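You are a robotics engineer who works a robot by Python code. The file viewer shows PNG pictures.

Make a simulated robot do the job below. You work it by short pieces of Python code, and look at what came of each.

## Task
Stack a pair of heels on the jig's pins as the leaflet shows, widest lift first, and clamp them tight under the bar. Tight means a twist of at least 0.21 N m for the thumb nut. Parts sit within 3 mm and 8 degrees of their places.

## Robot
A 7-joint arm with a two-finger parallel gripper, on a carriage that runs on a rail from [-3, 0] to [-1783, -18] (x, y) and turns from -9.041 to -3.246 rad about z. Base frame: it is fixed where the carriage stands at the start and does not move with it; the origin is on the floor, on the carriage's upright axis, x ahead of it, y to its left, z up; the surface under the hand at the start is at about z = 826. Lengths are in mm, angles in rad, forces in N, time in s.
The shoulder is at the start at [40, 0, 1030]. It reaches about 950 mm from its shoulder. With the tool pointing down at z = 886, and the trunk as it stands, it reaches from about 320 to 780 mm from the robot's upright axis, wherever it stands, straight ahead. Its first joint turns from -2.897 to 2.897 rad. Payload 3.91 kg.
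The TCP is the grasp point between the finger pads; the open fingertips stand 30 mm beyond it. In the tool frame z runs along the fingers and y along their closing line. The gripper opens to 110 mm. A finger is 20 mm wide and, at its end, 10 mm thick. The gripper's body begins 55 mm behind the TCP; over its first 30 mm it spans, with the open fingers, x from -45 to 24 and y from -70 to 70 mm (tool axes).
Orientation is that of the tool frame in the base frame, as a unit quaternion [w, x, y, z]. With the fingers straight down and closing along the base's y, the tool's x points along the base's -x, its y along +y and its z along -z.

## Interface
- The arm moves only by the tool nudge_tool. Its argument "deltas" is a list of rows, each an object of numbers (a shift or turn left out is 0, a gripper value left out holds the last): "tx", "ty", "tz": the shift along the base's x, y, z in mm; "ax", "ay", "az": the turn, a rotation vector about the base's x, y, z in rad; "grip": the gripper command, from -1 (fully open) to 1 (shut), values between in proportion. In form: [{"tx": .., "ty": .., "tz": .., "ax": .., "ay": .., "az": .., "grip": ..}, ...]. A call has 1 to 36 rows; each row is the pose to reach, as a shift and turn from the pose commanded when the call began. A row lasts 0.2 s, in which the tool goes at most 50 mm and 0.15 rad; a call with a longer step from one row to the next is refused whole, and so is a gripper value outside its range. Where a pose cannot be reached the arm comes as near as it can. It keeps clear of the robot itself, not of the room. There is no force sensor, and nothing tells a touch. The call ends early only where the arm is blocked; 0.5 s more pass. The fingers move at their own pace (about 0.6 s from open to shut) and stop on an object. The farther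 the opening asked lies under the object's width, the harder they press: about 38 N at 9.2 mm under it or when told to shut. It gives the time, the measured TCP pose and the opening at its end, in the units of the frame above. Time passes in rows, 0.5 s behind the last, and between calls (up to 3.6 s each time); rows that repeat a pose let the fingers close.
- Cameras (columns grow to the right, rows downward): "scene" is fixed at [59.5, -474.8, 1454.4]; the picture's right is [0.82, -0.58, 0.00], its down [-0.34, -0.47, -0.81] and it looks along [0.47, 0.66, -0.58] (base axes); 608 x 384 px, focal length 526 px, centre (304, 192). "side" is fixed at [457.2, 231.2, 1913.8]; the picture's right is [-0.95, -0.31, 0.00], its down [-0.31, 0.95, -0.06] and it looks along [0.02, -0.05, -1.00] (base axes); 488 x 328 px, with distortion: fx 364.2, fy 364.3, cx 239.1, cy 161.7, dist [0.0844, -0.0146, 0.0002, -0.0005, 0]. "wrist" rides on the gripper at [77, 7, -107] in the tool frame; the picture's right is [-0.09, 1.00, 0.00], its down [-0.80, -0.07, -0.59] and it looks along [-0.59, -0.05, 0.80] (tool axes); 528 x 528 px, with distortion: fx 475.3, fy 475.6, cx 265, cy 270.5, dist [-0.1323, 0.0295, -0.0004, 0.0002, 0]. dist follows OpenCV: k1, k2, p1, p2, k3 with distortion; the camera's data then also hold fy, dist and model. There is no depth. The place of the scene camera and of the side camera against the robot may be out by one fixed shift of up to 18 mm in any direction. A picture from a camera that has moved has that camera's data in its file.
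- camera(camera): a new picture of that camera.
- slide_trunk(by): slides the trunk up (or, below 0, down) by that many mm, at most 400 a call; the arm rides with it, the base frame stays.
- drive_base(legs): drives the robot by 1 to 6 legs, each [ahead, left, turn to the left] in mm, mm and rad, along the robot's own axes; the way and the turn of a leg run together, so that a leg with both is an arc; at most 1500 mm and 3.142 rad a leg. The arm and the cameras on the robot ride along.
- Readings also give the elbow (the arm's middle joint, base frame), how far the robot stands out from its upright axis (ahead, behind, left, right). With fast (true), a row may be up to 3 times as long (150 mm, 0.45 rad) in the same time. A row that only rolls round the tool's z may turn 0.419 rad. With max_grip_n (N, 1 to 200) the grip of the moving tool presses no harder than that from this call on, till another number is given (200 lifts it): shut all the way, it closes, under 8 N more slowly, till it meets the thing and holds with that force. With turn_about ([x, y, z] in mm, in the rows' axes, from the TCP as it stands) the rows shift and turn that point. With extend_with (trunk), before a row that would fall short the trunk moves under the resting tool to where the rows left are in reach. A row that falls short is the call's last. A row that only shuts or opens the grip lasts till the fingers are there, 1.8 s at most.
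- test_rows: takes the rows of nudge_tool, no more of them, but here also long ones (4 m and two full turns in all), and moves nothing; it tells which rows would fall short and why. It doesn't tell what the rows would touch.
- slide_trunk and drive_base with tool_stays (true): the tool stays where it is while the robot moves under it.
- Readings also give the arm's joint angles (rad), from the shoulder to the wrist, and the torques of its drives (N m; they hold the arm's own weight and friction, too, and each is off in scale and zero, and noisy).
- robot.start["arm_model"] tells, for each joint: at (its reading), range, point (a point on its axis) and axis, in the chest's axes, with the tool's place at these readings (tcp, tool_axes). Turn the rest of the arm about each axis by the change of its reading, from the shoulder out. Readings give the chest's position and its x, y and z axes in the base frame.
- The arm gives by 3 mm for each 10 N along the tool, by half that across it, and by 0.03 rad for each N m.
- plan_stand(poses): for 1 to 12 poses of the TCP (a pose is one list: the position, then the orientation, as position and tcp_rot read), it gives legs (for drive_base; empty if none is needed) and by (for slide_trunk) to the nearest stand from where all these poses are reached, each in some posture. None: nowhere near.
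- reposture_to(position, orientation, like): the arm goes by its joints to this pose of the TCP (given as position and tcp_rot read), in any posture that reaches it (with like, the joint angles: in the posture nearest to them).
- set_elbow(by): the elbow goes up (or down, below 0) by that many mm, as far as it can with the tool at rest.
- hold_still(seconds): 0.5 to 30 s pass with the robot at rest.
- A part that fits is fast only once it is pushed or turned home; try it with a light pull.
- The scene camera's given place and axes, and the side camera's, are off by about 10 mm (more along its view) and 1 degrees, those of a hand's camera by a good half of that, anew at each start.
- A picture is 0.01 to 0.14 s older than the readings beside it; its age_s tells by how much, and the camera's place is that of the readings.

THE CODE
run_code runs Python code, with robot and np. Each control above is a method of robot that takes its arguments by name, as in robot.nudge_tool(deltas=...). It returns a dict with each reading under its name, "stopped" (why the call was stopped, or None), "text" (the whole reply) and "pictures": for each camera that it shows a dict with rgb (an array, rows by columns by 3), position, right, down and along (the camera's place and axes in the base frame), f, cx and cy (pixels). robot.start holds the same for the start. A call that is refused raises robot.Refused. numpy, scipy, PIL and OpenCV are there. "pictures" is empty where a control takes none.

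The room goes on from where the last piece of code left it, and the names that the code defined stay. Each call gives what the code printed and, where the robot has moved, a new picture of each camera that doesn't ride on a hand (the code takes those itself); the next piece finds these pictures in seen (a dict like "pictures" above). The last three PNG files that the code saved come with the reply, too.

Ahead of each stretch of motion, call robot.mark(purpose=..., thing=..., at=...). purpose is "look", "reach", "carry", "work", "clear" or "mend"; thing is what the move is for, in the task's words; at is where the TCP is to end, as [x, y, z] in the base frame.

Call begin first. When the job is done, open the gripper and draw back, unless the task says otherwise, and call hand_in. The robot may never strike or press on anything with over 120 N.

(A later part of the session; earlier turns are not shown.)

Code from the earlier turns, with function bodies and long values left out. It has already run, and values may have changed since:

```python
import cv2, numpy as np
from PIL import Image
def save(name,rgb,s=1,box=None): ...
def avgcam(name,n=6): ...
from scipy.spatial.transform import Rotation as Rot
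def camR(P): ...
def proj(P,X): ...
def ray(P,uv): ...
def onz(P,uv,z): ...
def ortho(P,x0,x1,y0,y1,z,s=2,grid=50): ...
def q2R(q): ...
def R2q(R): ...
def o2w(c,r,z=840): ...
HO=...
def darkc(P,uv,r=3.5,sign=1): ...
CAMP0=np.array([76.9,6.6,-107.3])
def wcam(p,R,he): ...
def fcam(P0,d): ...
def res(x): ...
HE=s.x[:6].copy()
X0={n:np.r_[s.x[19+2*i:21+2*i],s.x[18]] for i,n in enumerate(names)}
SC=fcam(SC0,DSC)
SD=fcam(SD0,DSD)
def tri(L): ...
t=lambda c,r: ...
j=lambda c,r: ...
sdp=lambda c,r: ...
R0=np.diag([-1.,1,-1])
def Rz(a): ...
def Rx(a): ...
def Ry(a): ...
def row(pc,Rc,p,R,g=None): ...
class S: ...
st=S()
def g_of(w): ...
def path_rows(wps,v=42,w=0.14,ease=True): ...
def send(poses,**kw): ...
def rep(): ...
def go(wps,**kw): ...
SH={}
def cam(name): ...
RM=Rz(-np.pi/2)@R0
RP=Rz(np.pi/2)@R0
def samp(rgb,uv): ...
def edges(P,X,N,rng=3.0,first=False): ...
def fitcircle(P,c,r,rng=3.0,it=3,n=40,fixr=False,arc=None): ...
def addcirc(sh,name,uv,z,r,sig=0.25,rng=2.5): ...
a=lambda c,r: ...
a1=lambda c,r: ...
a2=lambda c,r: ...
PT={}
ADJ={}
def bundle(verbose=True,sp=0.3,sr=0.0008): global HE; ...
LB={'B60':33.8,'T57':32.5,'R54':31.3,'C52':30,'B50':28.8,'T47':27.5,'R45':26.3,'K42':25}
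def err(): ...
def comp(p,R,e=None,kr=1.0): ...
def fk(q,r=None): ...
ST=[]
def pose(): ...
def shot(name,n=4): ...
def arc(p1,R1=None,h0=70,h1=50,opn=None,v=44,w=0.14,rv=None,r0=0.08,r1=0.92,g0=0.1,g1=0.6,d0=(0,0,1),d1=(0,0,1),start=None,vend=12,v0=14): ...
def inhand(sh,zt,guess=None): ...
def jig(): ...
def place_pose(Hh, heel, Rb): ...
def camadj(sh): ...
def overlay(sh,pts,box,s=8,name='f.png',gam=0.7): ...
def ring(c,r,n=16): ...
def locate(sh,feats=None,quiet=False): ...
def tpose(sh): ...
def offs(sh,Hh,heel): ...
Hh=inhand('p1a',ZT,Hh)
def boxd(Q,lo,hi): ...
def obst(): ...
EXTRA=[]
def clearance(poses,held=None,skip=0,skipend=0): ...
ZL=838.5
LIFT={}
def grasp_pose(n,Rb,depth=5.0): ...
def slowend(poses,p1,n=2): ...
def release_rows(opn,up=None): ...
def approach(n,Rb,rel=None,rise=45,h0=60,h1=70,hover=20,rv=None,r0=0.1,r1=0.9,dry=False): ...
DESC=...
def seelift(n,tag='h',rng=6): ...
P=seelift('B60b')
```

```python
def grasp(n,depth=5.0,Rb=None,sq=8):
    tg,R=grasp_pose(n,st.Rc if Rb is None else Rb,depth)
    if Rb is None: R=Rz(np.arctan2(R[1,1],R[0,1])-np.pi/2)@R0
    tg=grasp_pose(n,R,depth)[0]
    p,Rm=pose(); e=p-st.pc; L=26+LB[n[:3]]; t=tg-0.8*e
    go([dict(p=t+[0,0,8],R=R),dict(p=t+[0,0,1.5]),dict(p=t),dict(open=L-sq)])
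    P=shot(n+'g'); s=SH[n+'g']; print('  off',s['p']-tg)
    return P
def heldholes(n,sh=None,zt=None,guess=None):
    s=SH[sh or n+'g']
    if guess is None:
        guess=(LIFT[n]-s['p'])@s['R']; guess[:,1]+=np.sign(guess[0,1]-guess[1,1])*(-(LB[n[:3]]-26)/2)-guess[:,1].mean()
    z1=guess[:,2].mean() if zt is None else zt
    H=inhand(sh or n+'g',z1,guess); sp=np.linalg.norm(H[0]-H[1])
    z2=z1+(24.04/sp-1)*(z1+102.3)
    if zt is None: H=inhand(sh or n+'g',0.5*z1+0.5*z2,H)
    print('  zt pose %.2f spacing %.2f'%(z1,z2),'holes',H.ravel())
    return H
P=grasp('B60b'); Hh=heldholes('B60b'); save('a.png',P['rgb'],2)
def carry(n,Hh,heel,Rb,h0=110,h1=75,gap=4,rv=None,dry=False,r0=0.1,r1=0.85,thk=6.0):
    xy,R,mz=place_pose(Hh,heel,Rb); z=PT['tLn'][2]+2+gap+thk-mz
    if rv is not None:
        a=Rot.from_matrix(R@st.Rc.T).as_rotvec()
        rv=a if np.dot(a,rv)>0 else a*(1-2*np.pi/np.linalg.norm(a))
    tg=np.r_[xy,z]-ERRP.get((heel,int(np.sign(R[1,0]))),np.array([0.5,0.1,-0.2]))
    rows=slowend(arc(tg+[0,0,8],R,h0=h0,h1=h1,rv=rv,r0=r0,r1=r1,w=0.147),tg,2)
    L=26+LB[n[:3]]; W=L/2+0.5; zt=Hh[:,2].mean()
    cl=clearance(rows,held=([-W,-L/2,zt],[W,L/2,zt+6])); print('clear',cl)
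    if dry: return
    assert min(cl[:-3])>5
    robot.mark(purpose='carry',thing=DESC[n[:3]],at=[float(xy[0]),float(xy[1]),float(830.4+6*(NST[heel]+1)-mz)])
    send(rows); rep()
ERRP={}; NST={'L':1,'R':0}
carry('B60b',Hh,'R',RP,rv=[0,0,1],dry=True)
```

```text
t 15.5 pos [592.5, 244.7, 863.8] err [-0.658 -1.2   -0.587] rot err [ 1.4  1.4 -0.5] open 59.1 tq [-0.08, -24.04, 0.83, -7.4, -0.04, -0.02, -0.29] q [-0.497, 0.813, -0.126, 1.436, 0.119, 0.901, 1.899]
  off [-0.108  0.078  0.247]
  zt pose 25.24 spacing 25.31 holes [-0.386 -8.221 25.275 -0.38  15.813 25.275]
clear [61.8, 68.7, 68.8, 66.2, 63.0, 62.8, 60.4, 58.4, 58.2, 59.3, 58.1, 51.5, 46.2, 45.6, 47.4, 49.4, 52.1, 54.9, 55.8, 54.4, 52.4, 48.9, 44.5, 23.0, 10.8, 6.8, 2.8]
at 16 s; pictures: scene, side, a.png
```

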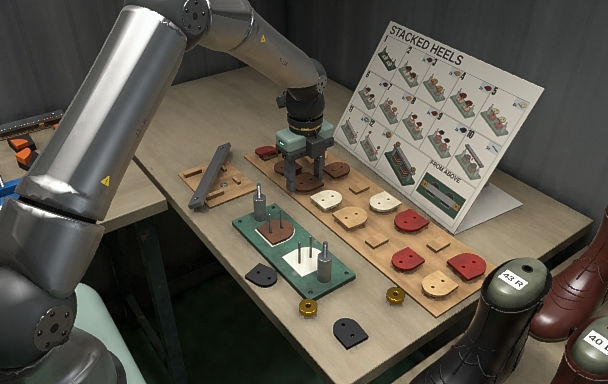

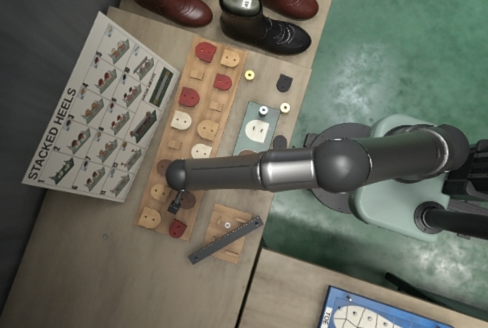

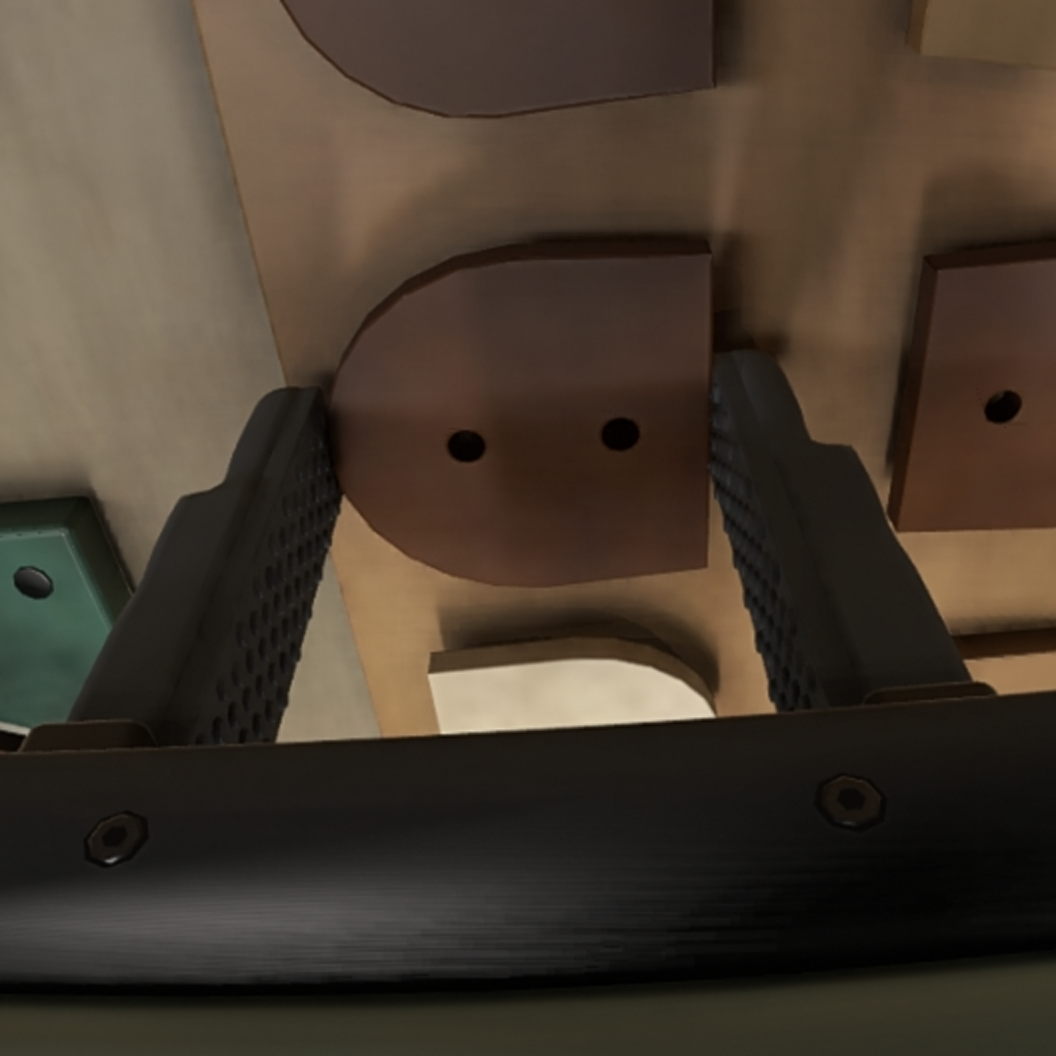

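```python
def mkrows(ch):
    rows=[]; prev=np.zeros(3)
    for p,R,g in ch:
        r=row(st.pc,st.Rc,p,R,g); a=np.array([r['ax'],r['ay'],r['az']]); n=np.linalg.norm(a)
        if n>1e-6:
            c=[a*(1+k*2*np.pi/n) for k in (-1,0,1)]; a=min(c,key=lambda v:np.linalg.norm(v-prev))
        r['ax'],r['ay'],r['az']=map(float,a); prev=a; rows.append(r)
    return rows
def send(poses,**kw):
    r=None
    while poses:
        ch,poses=poses[:36],poses[36:]
        r=robot.nudge_tool(deltas=mkrows(ch),**kw)
        st.pc,st.Rc,st.g=ch[-1][0].copy(),ch[-1][1].copy(),ch[-1][2]; st.last=r; st.log.append(r['text'])
        if r['stopped'] or np.linalg.norm(np.array(r['position'])-st.pc)>12:
            print('STOPPED',r['text']); raise RuntimeError('stopped')
    return r
def hovercheck(n,heel,tag='p'):
    global Hh
    P=shot(n+tag); p,R,k=locate(n+tag)
    H2=inhand(n+tag,Hh[:,2].mean(),Hh); print('  slip',(H2-Hh)[:,:2].ravel(),'adj',ADJ[n+tag][:3],'err',p-st.pc); Hh=H2
    o,gap=offs(n+tag,Hh,heel); print('  offs',o.ravel(),'gap',gap,'nfeat',k)
    return P,o,gap,k
carry('B60b',Hh,'R',RP,rv=[0,0,1],h0=95,h1=60,gap=6)
P,o,gap,k=hovercheck('B60b','R'); save('a.png',P['rgb'],2.5); print(ST[-1]['e'])
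```

```text
clear [61.6, 67.7, 66.3, 62.7, 61.0, 60.5, 56.2, 55.1, 55.6, 52.2, 50.7, 48.4, 42.7, 41.8, 43.4, 43.8, 44.3, 46.2, 46.7, 46.5, 45.8, 43.0, 40.8, 24.9, 12.8, 8.8, 4.8]
t 21.3 pos [465.4, 59.0, 915.8] err [ 1.078  0.623 -0.44 ] rot err [-4.2  1.4 -3.3] open 59.1 tq [-0.56, -15.64, 3.75, -6.59, -0.2, -0.12, -0.23] q [0.335, 0.41, 0.555, 2.086, -0.323, 0.73, -1.15]
   studR [0.012 0.204 0.   ] 3.27 0.037 False
   postR [ 0.244 -0.132  0.   ] 11.34 0.04 True
  slip [0.052 0.051 0.078 0.03 ] adj [-0.224  0.122  0.011] err [-0.013 -0.161 -0.617]
  offs [-0.607 -0.396 -0.617 -0.442] gap 5.7908482020355905 nfeat 1
[[-0.713 -0.797 -0.729]
 [ 1.078  0.623 -0.44 ]
 [ 0.308 -1.434  0.226]]
at 21 s; pictures: scene, side, a.png
```

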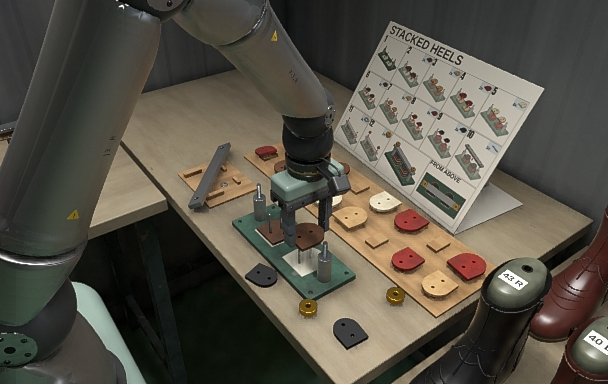

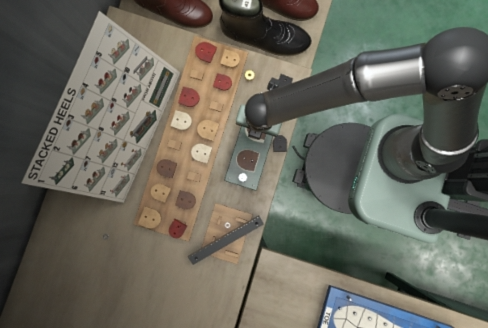

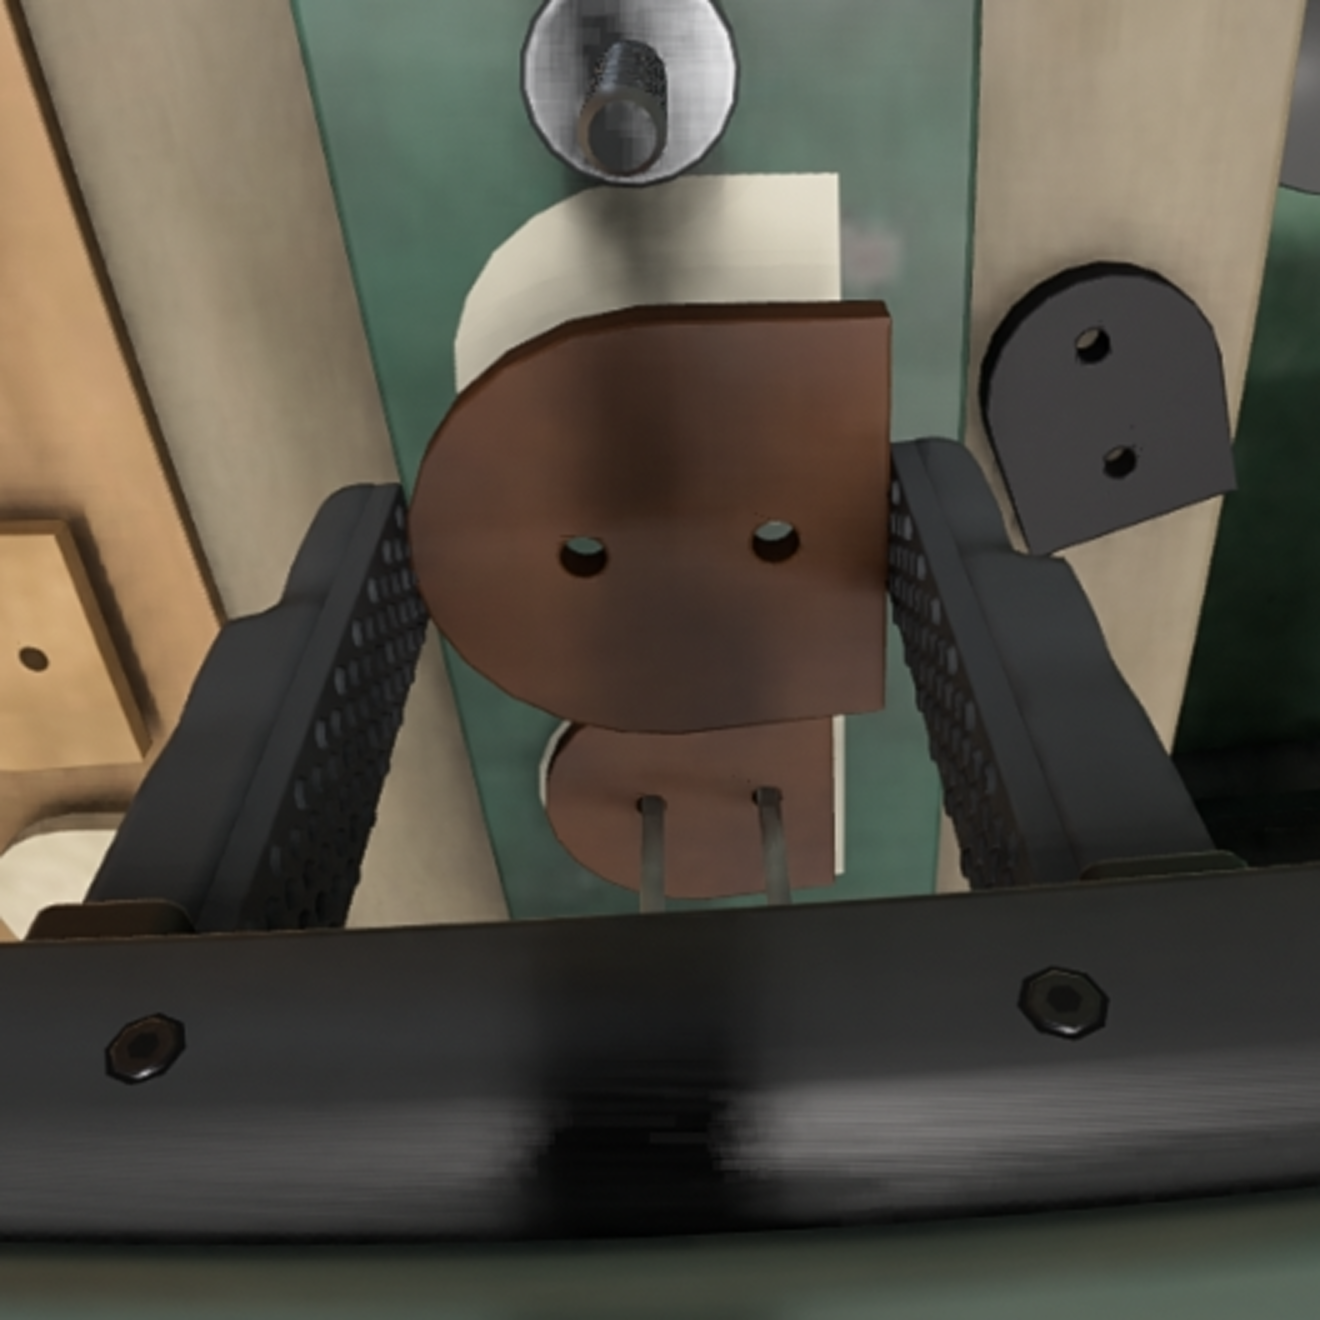

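```python
def insert(n,heel,o,gap,press=0.5,tag='d',thk=6.0):
    c=-o.mean(0); d=o[0]-o[1]; da=float(-d[1]/24.)
    ztop=PT['tLn'][2]+2; zb=830.4+6*NST[heel]; total=gap+ztop-zb+press
    b=st.pc+np.r_[c,0]; R=Rz(da)@st.Rc
    wp=[dict(p=b-[0,0,gap*0.5],R=R),dict(p=b-[0,0,gap+1.5])]
    if total>gap+9: wp+=[dict(p=b-[0,0,gap+7])]
    if total>gap+15: wp+=[dict(p=b-[0,0,total-4],v=17)]
    wp+=[dict(p=b-[0,0,total])]
    go(wp)
    P=shot(n+tag); p,R,k=locate(n+tag,quiet=True); o2,g2=offs(n+tag,Hh,heel)
    print('  final offs',o2.ravel(),'above seat',g2+ztop-zb,'nfeat',k); NST[heel]+=1
    return P
P=insert('B60b','R',o,gap); save('a.png',P['rgb'],2)
Pq=camadj('B60bp')
for uv in (a(1093,344),a(1120,461)):
    print(fitcircle(Pq,onz(Pq,np.array(uv),826.5),2.9))
```

```text
t 23.0 pos [465.7, 59.0, 862.0] err [0.766 0.204 0.416] rot err [-2.8 -0.  -1.4] open 59.1 tq [-0.52, -16.66, 3.66, -5.62, -0.2, -0.04, -0.27] q [0.265, 0.518, 0.48, 2.108, -0.417, 0.606, -1.07]
  final offs [ 0.449 -0.005  0.439 -0.015] above seat 0.43221733602979384 nfeat 2
(array([388.836,  61.391, 826.5  ]), np.float64(2.9641501616391075), np.float64(0.03338647479785169))
(array([381.394,  83.811, 826.5  ]), np.float64(3.1182748875429254), np.float64(0.06969270124184776))
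at 23 s; pictures: scene, side, a.png
```

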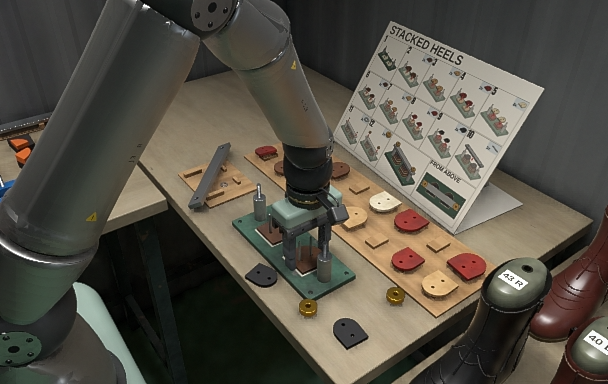

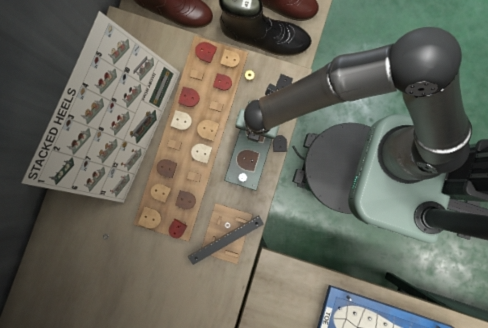

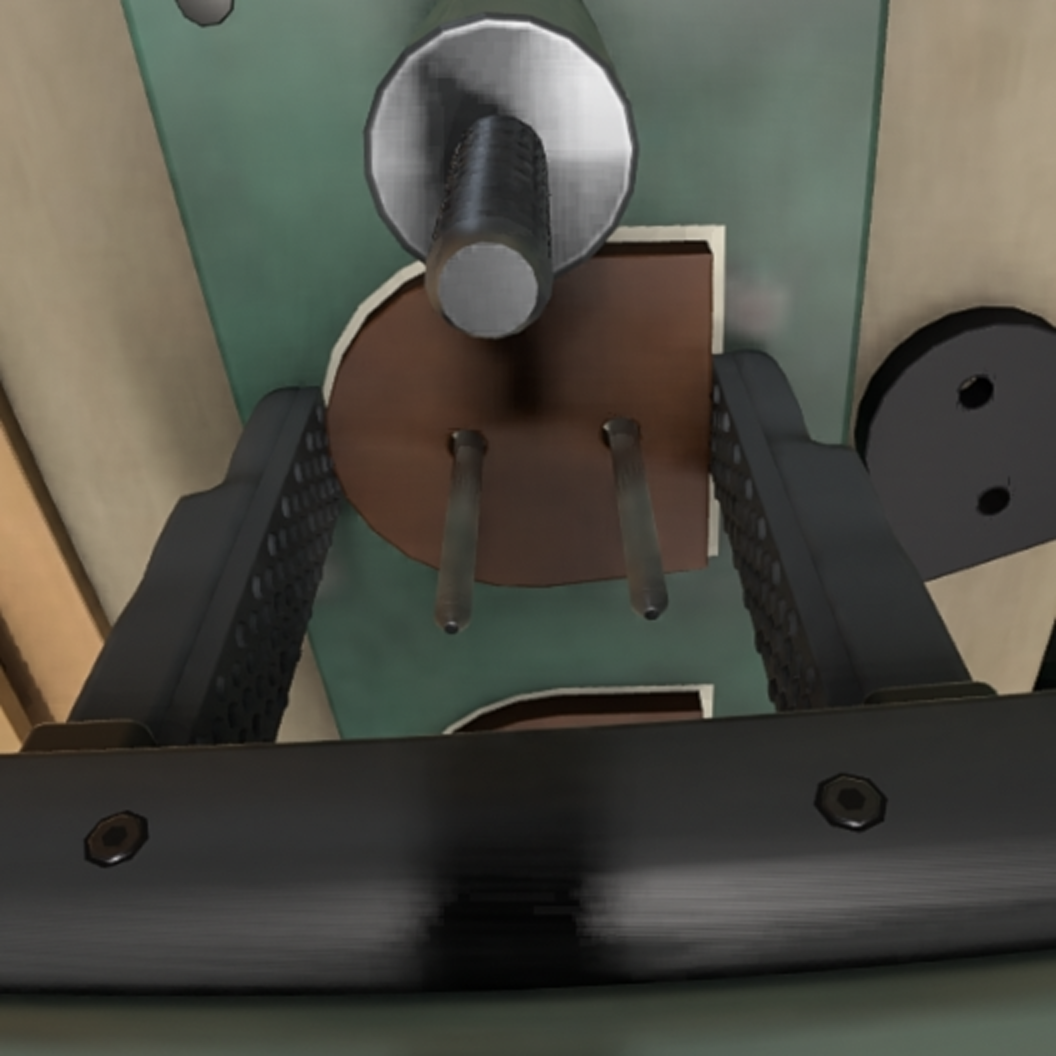

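```python
ERRP[('R',-1)]=np.array([0.4,0,-0.3])
approach('T57b',RP,rel=(70,'widest brown lift'),h0=60,h1=60)
P=seelift('T57b'); save('a.png',P['rgb'],1.5)
for th in (0.1,0.15,0.2,0.25,0.3):
    R=Rx(th)@RP; tip=np.array([676.5,399,835]); tg=tip-R@[0,0,30]
    r=robot.test_rows(deltas=mkrows([(tg+[-40,-40,50],R,st.g),(tg+[0,0,20],R,st.g),(tg,R,st.g)])); print(th,r['text'])
```

```text
clear [10.1, 16.9, 16.9, 14.1, 26.3, 33.9, 50.6, 69.2, 76.0, 77.1]
t 25.5 pos [604.0, 100.7, 884.4] err [ 0.851 -0.4    0.9  ] rot err [0.  2.8 6.4] open 70.0 tq [-0.65, -21.49, 4.79, -7.08, -0.2, -0.1, -0.26] q [0.145, 0.759, 0.471, 1.574, -0.405, 0.911, -1.077]
  hole [0.532 0.327 0.   ] 2.95 0.023
  hole [0.5   0.339 0.   ] 2.94 0.025
  spacing 24.024533024436227 err [ 0.345 -0.646  0.152]
0.1 every row is in reach
0.15 every row is in reach
0.2 every row is in reach
0.25 every row is in reach
0.3 every row is in reach
at 26 s; pictures: scene, side, a.png
```

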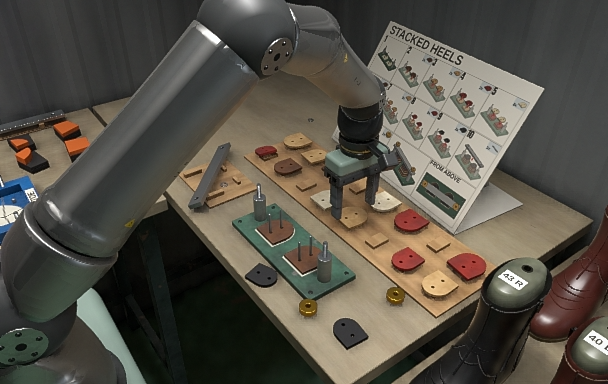

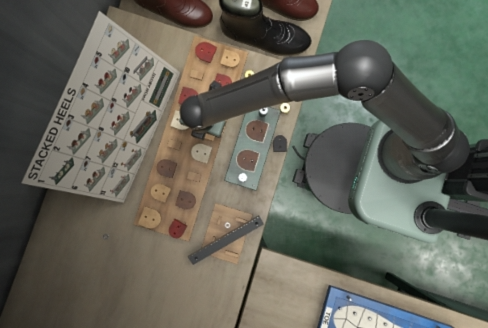

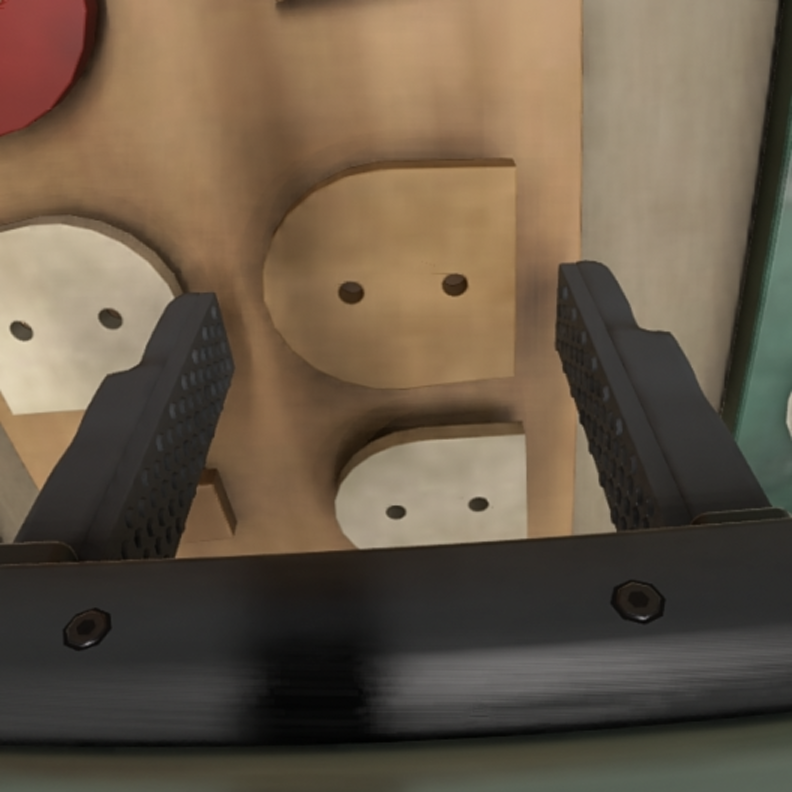

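```python
P=grasp('T57b'); Hh=heldholes('T57b'); G=P['rgb']
assert abs(st.last['opening']-58.3)<1.5
carry('T57b',Hh,'R',RP,h0=80,h1=50,gap=6)
P,o,gap,k=hovercheck('T57b','R'); save('a.png',np.hstack([G,P['rgb']]),1.4)
```

```text
t 26.9 pos [604.9, 100.4, 862.6] err [ 1.511 -1.548 -0.778] rot err [-1.4  1.4 -1.6] open 57.5 tq [0.05, -22.17, 5.23, -7.22, -0.13, -0.08, -0.29] q [0.133, 0.791, 0.454, 1.58, -0.419, 0.873, -1.058]
  off [ 0.03  -0.844 -1.605]
  zt pose 23.40 spacing 23.70 holes [-0.707 -8.88  23.552 -0.607 15.132 23.552]
clear [74.8, 63.3, 41.5, 34.0, 21.9, 12.9, 8.9, 4.9]
t 28.9 pos [463.4, 56.9, 914.7] err [-0.352 -1.285  0.083] rot err [-2.8 -2.8  3.4] open 57.5 tq [-0.39, -14.9, 3.67, -7.01, -0.19, -0.11, -0.27] q [0.325, 0.407, 0.539, 2.093, -0.316, 0.719, -1.161]
   studR [-0.304  0.09   0.   ] 3.33 0.061 False
   postR [-0.122 -0.368  0.   ] 11.32 0.048 True
  slip [-0.003  0.016 -0.011 -0.009] adj [0.109 0.335 0.061] err [-0.406 -1.207 -0.255]
  offs [-0.778 -1.2   -0.762 -1.31 ] gap 6.238353344528036 nfeat 1
at 29 s; pictures: scene, side, a.png
```

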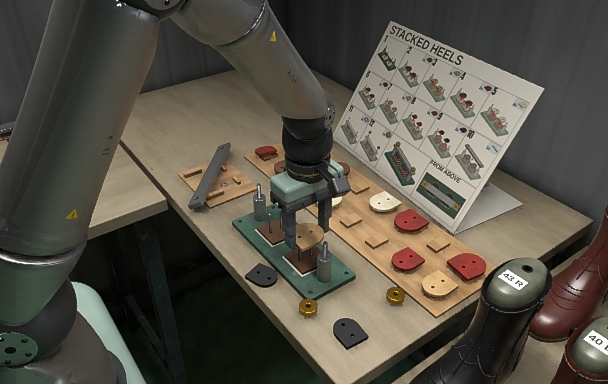

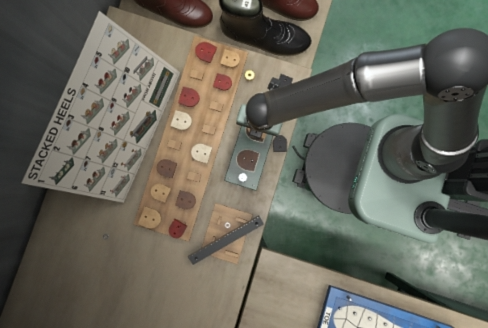

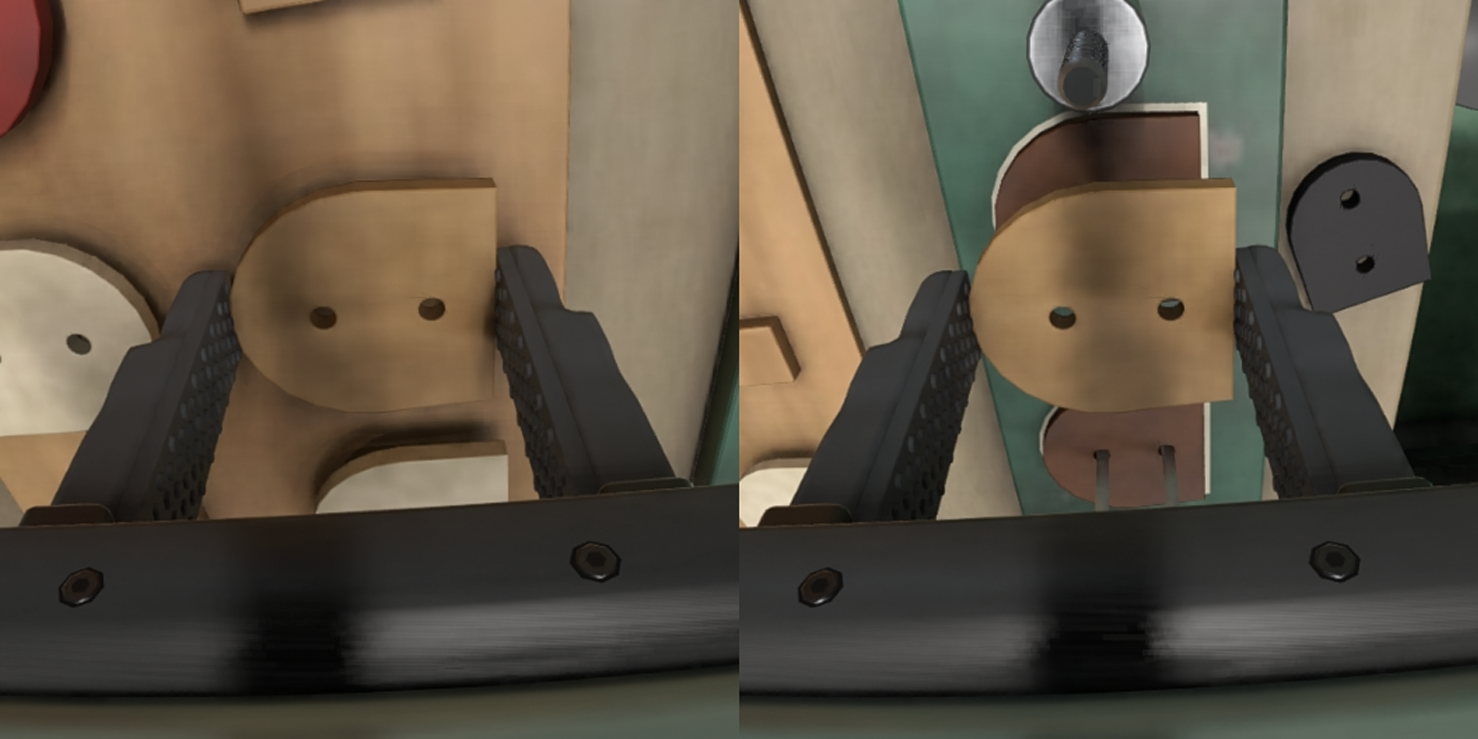

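```python
ESS=np.array([0.5,-0.1]); HIST=[]
def insert(n,heel,o,gap,press=0.5,tag='d',ptag='p',blend=0.5):
    eh=(tpose(n+ptag)[0]-st.pc)[:2]
    c=-o.mean(0)-blend*(ESS-eh); d=o[0]-o[1]; da=float(-d[1]/24.)
    ztop=PT['tLn'][2]+2; zb=830.4+6*NST[heel]; total=gap+ztop-zb+press
    b=st.pc+np.r_[c,0]; R=Rz(da)@st.Rc
    wp=[dict(p=b-[0,0,gap*0.5],R=R),dict(p=b-[0,0,gap+1.5])]
    if total>gap+9: wp+=[dict(p=b-[0,0,gap+7])]
    if total>gap+15: wp+=[dict(p=b-[0,0,total-4],v=17)]
    wp+=[dict(p=b-[0,0,total])]
    go(wp)
    P=shot(n+tag); p,R,k=locate(n+tag,quiet=True); o2,g2=offs(n+tag,Hh,heel)
    print('  final offs',o2.ravel(),'above seat',g2+ztop-zb,'nfeat',k,'err',p-st.pc); NST[heel]+=1; HIST.append((n,heel,eh,(p-st.pc)))
    return P
P=insert('T57b','R',o,gap,press=0); save('a.png',P['rgb'],2)
```

```text
t 30.3 pos [463.6, 59.1, 867.5] err [-0.469  0.213  1.486] rot err [ 0.  -8.5 -3.3] open 57.5 tq [-0.48, -13.12, 2.96, -4.42, -0.18, -0.2, -0.26] q [0.262, 0.499, 0.471, 2.119, -0.4, 0.6, -1.077]
  final offs [-0.477  0.048 -0.462  0.175] above seat 1.710365439843713 nfeat 2 err [-0.597 -0.599  1.476]
at 30 s; pictures: scene, side, a.png
```

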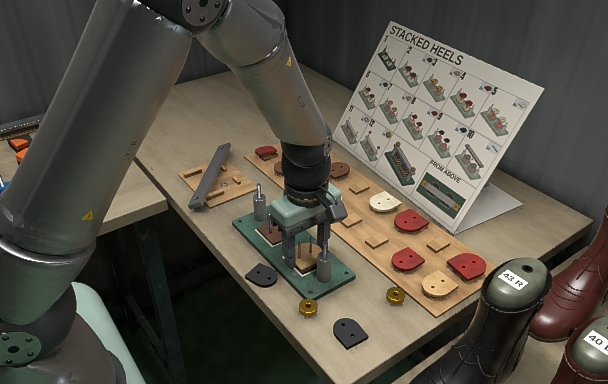

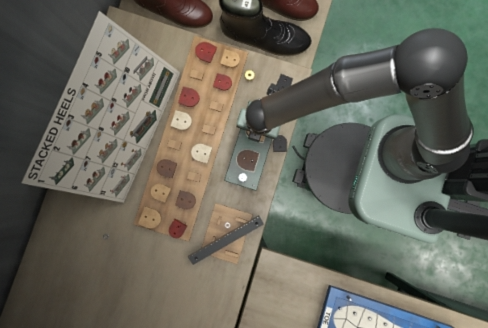

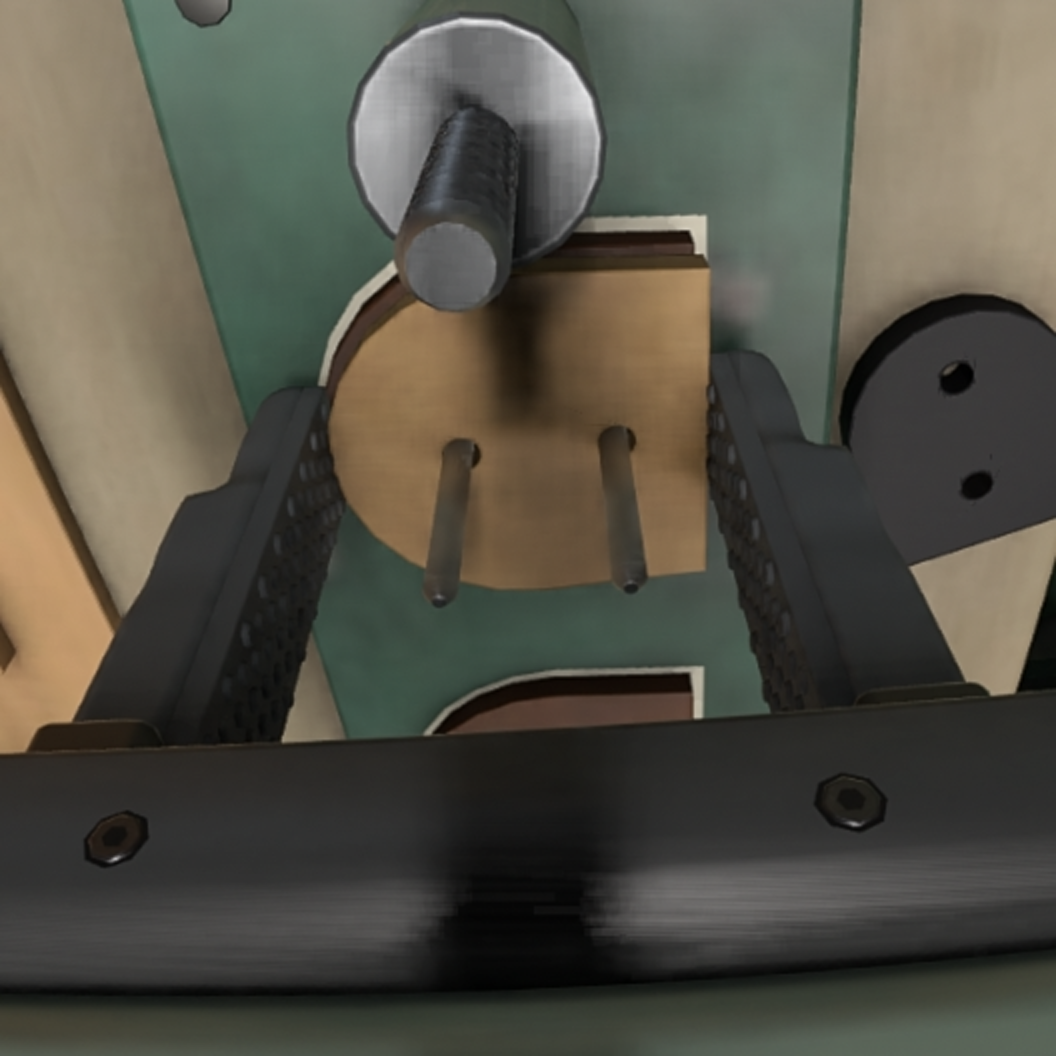

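```python
def inhand(sh,zt,guess,Rh=None):
    Rh=st.Rh if Rh is None else Rh
    s=SH[sh]; Pt=wcam(np.zeros(3),Rh,HE); Pt['rgb']=s['rgb']; out=[]
    for g in guess:
        g=Rh@np.array(g,float); g[2]=-zt
        c,r,e=fitcircle(Pt,g,2.9,rng=6,it=4); out.append(Rh.T@c)
        if e>0.08 or abs(r-2.9)>0.25: print('POOR hole fit',r,e)
    return np.array(out)
def hz(H): return -(H@st.Rh.T)[:,2].mean()
def heldholes(n):
    sh=n+'g'; s=SH[sh]
    guess=(LIFT[n]-s['p'])@s['R']; guess[:,1]+=np.sign(guess[0,1]-guess[1,1])*(-(LB[n[:3]]-26)/2)-guess[:,1].mean()
    z1=hz(guess); H=inhand(sh,z1,guess); sp=np.linalg.norm(H[0]-H[1])
    z2=z1+(24.03/sp-1)*(z1+(st.Rh@(CAMP0+HE[:3]))[2])
    H=inhand(sh,0.4*z1+0.6*z2,H)
    print('  zt pose %.2f spacing %.2f'%(z1,z2),'holes',H.ravel())
    return H
def grasp(n,Rb,depth=4.4,sq=8):
    tg,R=grasp_pose(n,Rb,depth)
    p,Rm=pose(); e=p-st.pc; L=26+LB[n[:3]]; t=tg-np.array([0.7,0.7,0.6])*e+[0,0,0.4]
    go([dict(p=t+[0,0,8],R=R),dict(p=t+[0,0,1.5]),dict(p=t),dict(open=L-sq)])
    P=shot(n+'g'); s=SH[n+'g']; print('  off',s['p']-tg); st.Rh=R
    return P
def hovercheck(n,heel,tag='p'):
    global Hh
    P=shot(n+tag); p,R,k=locate(n+tag)
    H2=inhand(n+tag,hz(Hh),Hh); print('  slip',(H2-Hh)[:,:2].ravel(),'adj',ADJ[n+tag][:3],'err',p-st.pc); Hh=H2
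    o,gap=offs(n+tag,Hh,heel); print('  offs',o.ravel(),'gap',gap,'nfeat',k)
    return P,o,gap,k
RL=Rx(0.13)@RP
approach('T57a',RL,rel=(69,'wide tan lift'),h0=60,h1=40,rise=40)
P=shot('T57ah'); save('a.png',P['rgb'],2)
P=seelift('T57a',rng=8)
```

```text
clear [10.3, 17.3, 17.3, 13.0, 27.7, 26.8, 28.6, 36.7, 57.1, 90.5, 126.8, 158.7, 179.7, 193.8, 196.7]
t 34.0 pos [675.6, 395.0, 883.3] err [-0.666 -0.375  0.053] rot err [ 0.3  2.8 -1.5] open 69.6 tq [0.23, -28.76, 3.95, -7.32, -0.04, -0.2, -0.25] q [-0.408, 1.279, 0.504, 0.503, -0.382, 1.339, -0.899]
  hole [ 0.107 -0.625  0.   ] 2.96 0.023
  hole [ 0.12  -0.626  0.   ] 2.98 0.028
  spacing 24.04640941030274 err [-1.329 -0.882 -0.321]
at 34 s; pictures: scene, side, a.png
```

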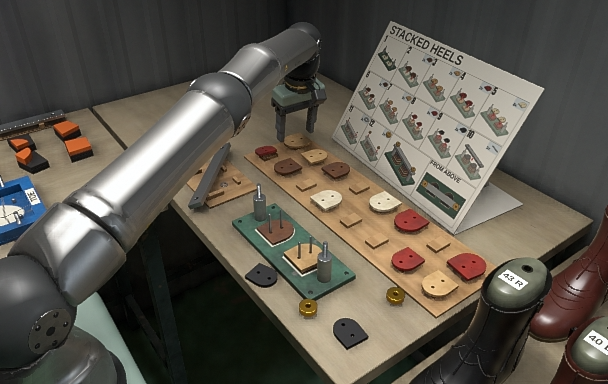

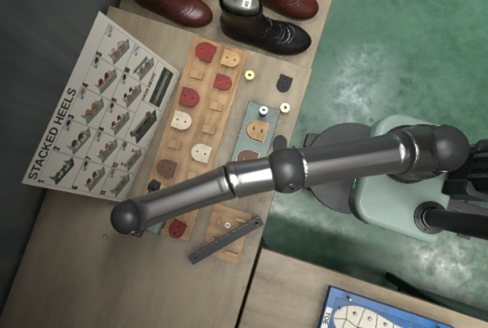

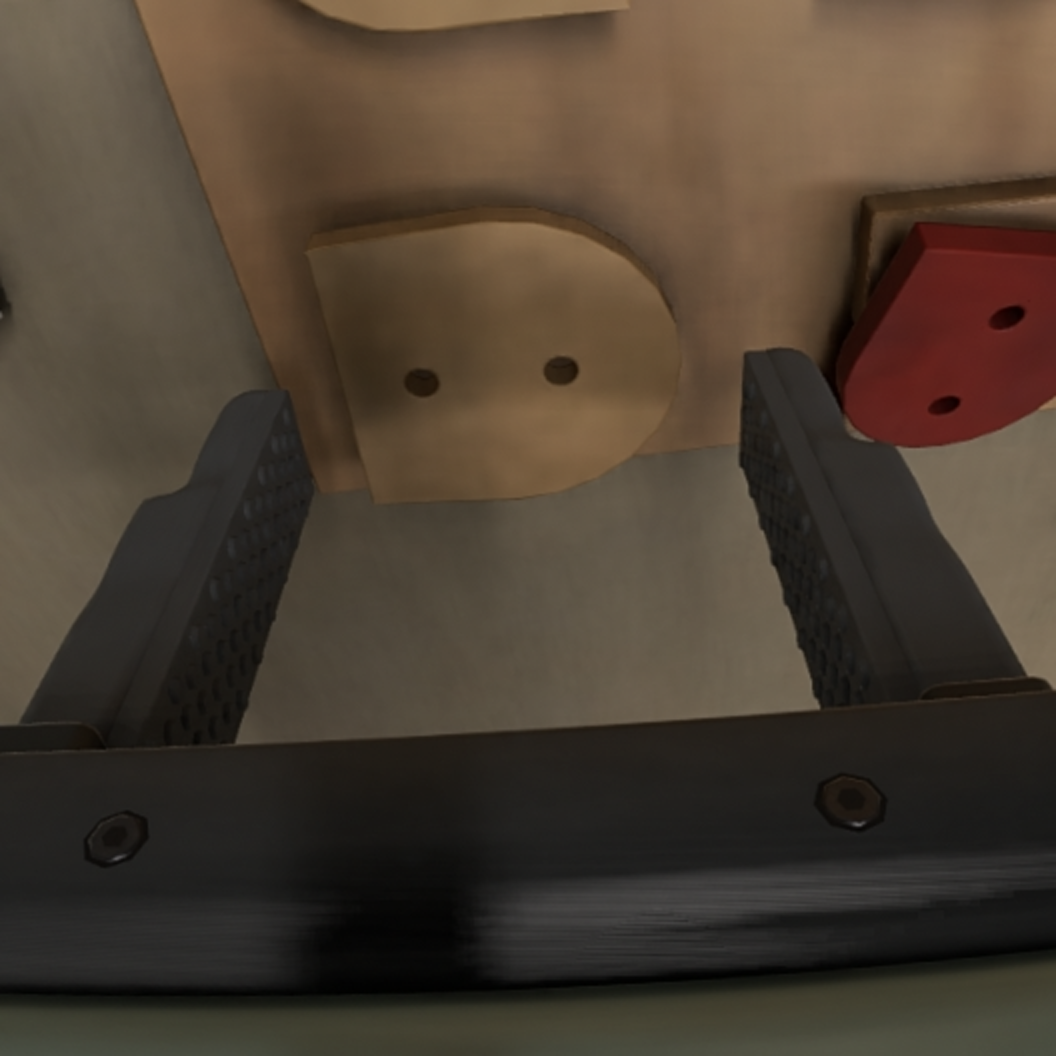

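```python
P=cam('T57ah')
print(onz(P,np.array([838/2,385/2]),836),onz(P,np.array([918/2,225/2]),842),onz(P,np.array([2,152.]),822), grasp_pose('T57a',RL)[0])
Image.fromarray(ortho(P,560,800,350,500,836,5,grid=10)).save('o1.png')
```

```text
[618.796 410.488 836.   ] [610.528 377.417 842.   ] [768.817 379.339 822.   ] [676.379 394.75  863.247]
at 34 s; pictures: o1.png
```

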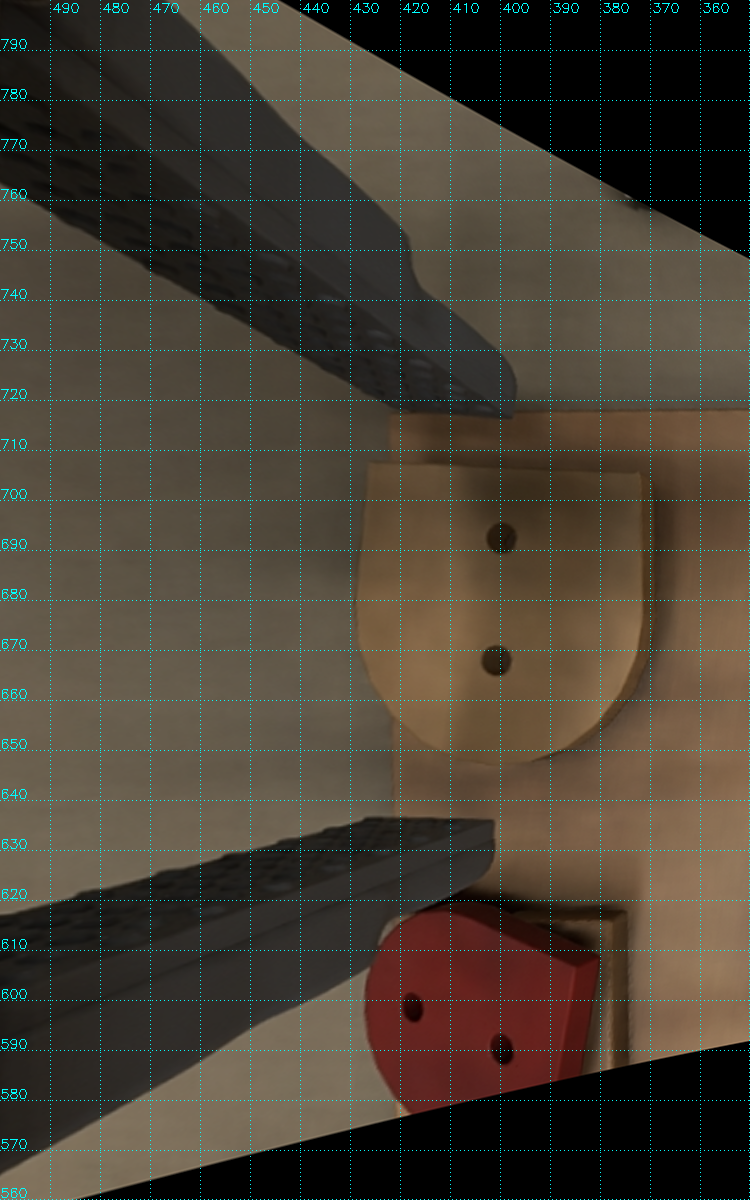

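```python
def carry(n,Hh,heel,Rb,h0=110,h1=75,gap=6,rv=None,dry=False,r0=0.1,r1=0.85,thk=6.0,d0=(0,0,1)):
    xy,R,mz=place_pose(Hh,heel,Rb); z=PT['tLn'][2]+2+gap+thk-mz
    if rv is not None:
        a=Rot.from_matrix(R@st.Rc.T).as_rotvec()
        rv=a if np.dot(a,rv)>0 else a*(1-2*np.pi/np.linalg.norm(a))
    tg=np.r_[xy,z]-np.array([0.1,-0.3,-0.3])
    rows=slowend(arc(tg+[0,0,8],R,h0=h0,h1=h1,rv=rv,r0=r0,r1=r1,w=0.147,d0=d0),tg,2)
    L=26+LB[n[:3]]; W=L/2+0.5; zt=Hh[:,2].mean()
    cl=clearance(rows,held=([-W,-L/2,zt],[W,L/2,zt+6])); print('clear',cl)
    t=robot.test_rows(deltas=mkrows(rows[:36]))['text']; print(t)
    if dry: return
    assert min(cl[:-3])>5 and t.startswith('every')
    robot.mark(purpose='carry',thing=DESC[n[:3]],at=[float(xy[0]),float(xy[1]),float(830.4+6*(NST[heel]+1)-mz)])
    send(rows); rep()
P=grasp('T57a',RL,depth=4.2); Hh=heldholes('T57a'); G=P['rgb']
assert abs(st.last['opening']-58)<1.5
carry('T57a',Hh,'L',Rz(np.pi)@st.Rh,h0=85,h1=85,rv=[0,0,-1])
P,o,gap,k=hovercheck('T57a','L'); save('a.png',np.hstack([G,P['rgb']]),1.4)
```

```text
t 35.6 pos [678.1, 394.7, 864.4] err [ 0.791 -0.668 -0.239] rot err [ 0.2  0.  -1.6] open 57.7 tq [-0.33, -28.5, 4.25, -8.08, -0.01, -0.16, -0.3] q [-0.408, 1.306, 0.499, 0.499, -0.384, 1.312, -0.904]
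  off [ 1.463 -0.353  0.134]
  zt pose 25.68 spacing 25.04 holes [ -0.874   8.908  25.627  -1.187 -15.172  25.668]
clear [192.3, 178.1, 163.8, 152.4, 144.5, 140.3, 137.4, 132.2, 126.9, 124.9, 121.2, 108.7, 95.8, 83.5, 72.1, 61.7, 51.8, 41.3, 32.7, 26.6, 22.6, 17.7, 12.1, 8.4, 12.7, 8.7, 4.8]
every row is in reach
t 41.5 pos [464.1, 155.3, 916.4] err [ 0.867 -0.211  0.038] rot err [-0.2 -3.1 -0.2] open 57.7 tq [0.09, -16.64, 0.76, -6.39, -0.18, -0.1, -0.28] q [-0.62, 0.435, -0.257, 1.981, -0.023, 0.785, 1.977]
   studL [ 0.44  -0.376  0.   ] 2.99 0.04 True
   postL [ 0.42  -0.402  0.   ] 11.29 0.037 True
  slip [-0.071 -0.044 -0.073 -0.05 ] adj [-0.433  0.361 -0.045] err [ 0.007  0.045 -0.894]
  offs [-0.005  0.268 -0.096  0.239] gap 5.598339095722167 nfeat 2
at 41 s; pictures: scene, side, a.png
```

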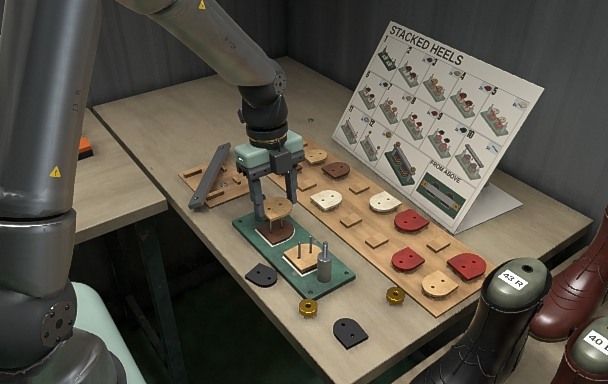

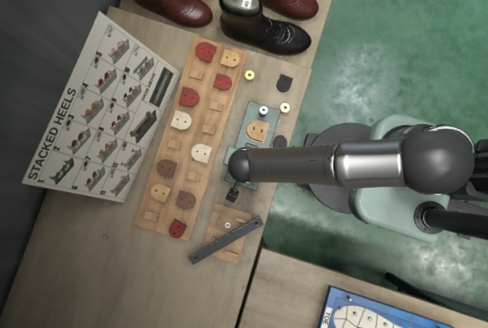

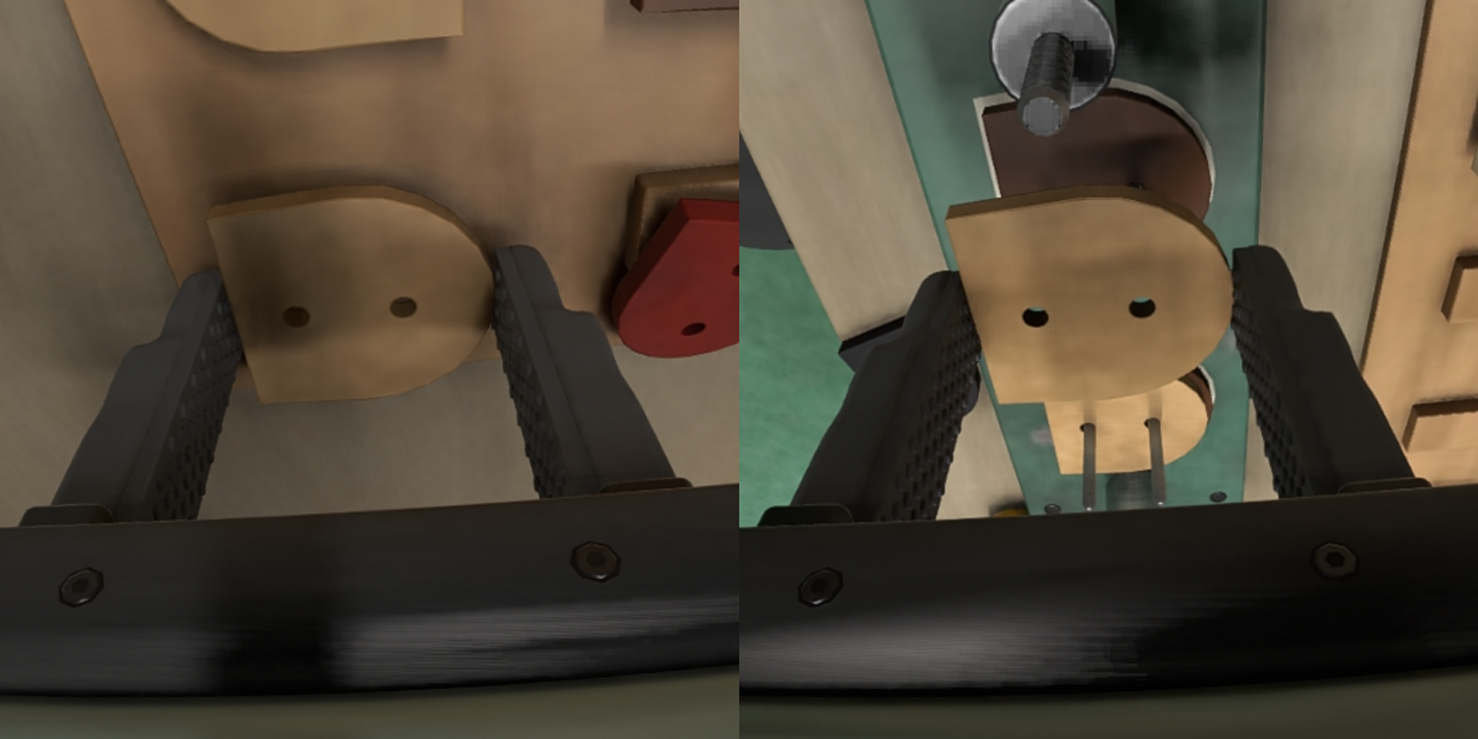

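```python
P=insert('T57a','L',o,gap,press=-0.2); save('a.png',P['rgb'],1.6)
print(tri([(SC,(524,264)),(SD,sdp(880,10))]))
save('b.png',seen['side']['rgb'],6,(170,0,330,90))
for uv in [(840,10),(860,45),(930,62),(1000,45)]: print(onz(SD,np.array(sdp(*uv)),948))
```

```text
t 43.0 pos [462.8, 155.9, 869.3] err [-0.237  0.57   0.701] rot err [-5.9 -3.3 -1.8] open 57.7 tq [0.05, -18.15, 0.78, -5.84, -0.12, -0.03, -0.25] q [-0.607, 0.524, -0.244, 2.005, -0.002, 0.674, 1.97]
  final offs [-0.557  0.134 -0.648  0.12 ] above seat 1.5921252929468892 nfeat 2 err [-0.32   0.156  0.485]
(array([ 636.968, -228.372,  945.219]), [array([-0.8,  0.2]), array([-0.2, -0.5])])
[ 660.778 -217.791  948.   ]
[ 641.035 -199.784  948.   ]
[ 593.309 -203.33   948.   ]
[ 552.47  -228.247  948.   ]
at 43 s; pictures: scene, side, a.png, b.png
```

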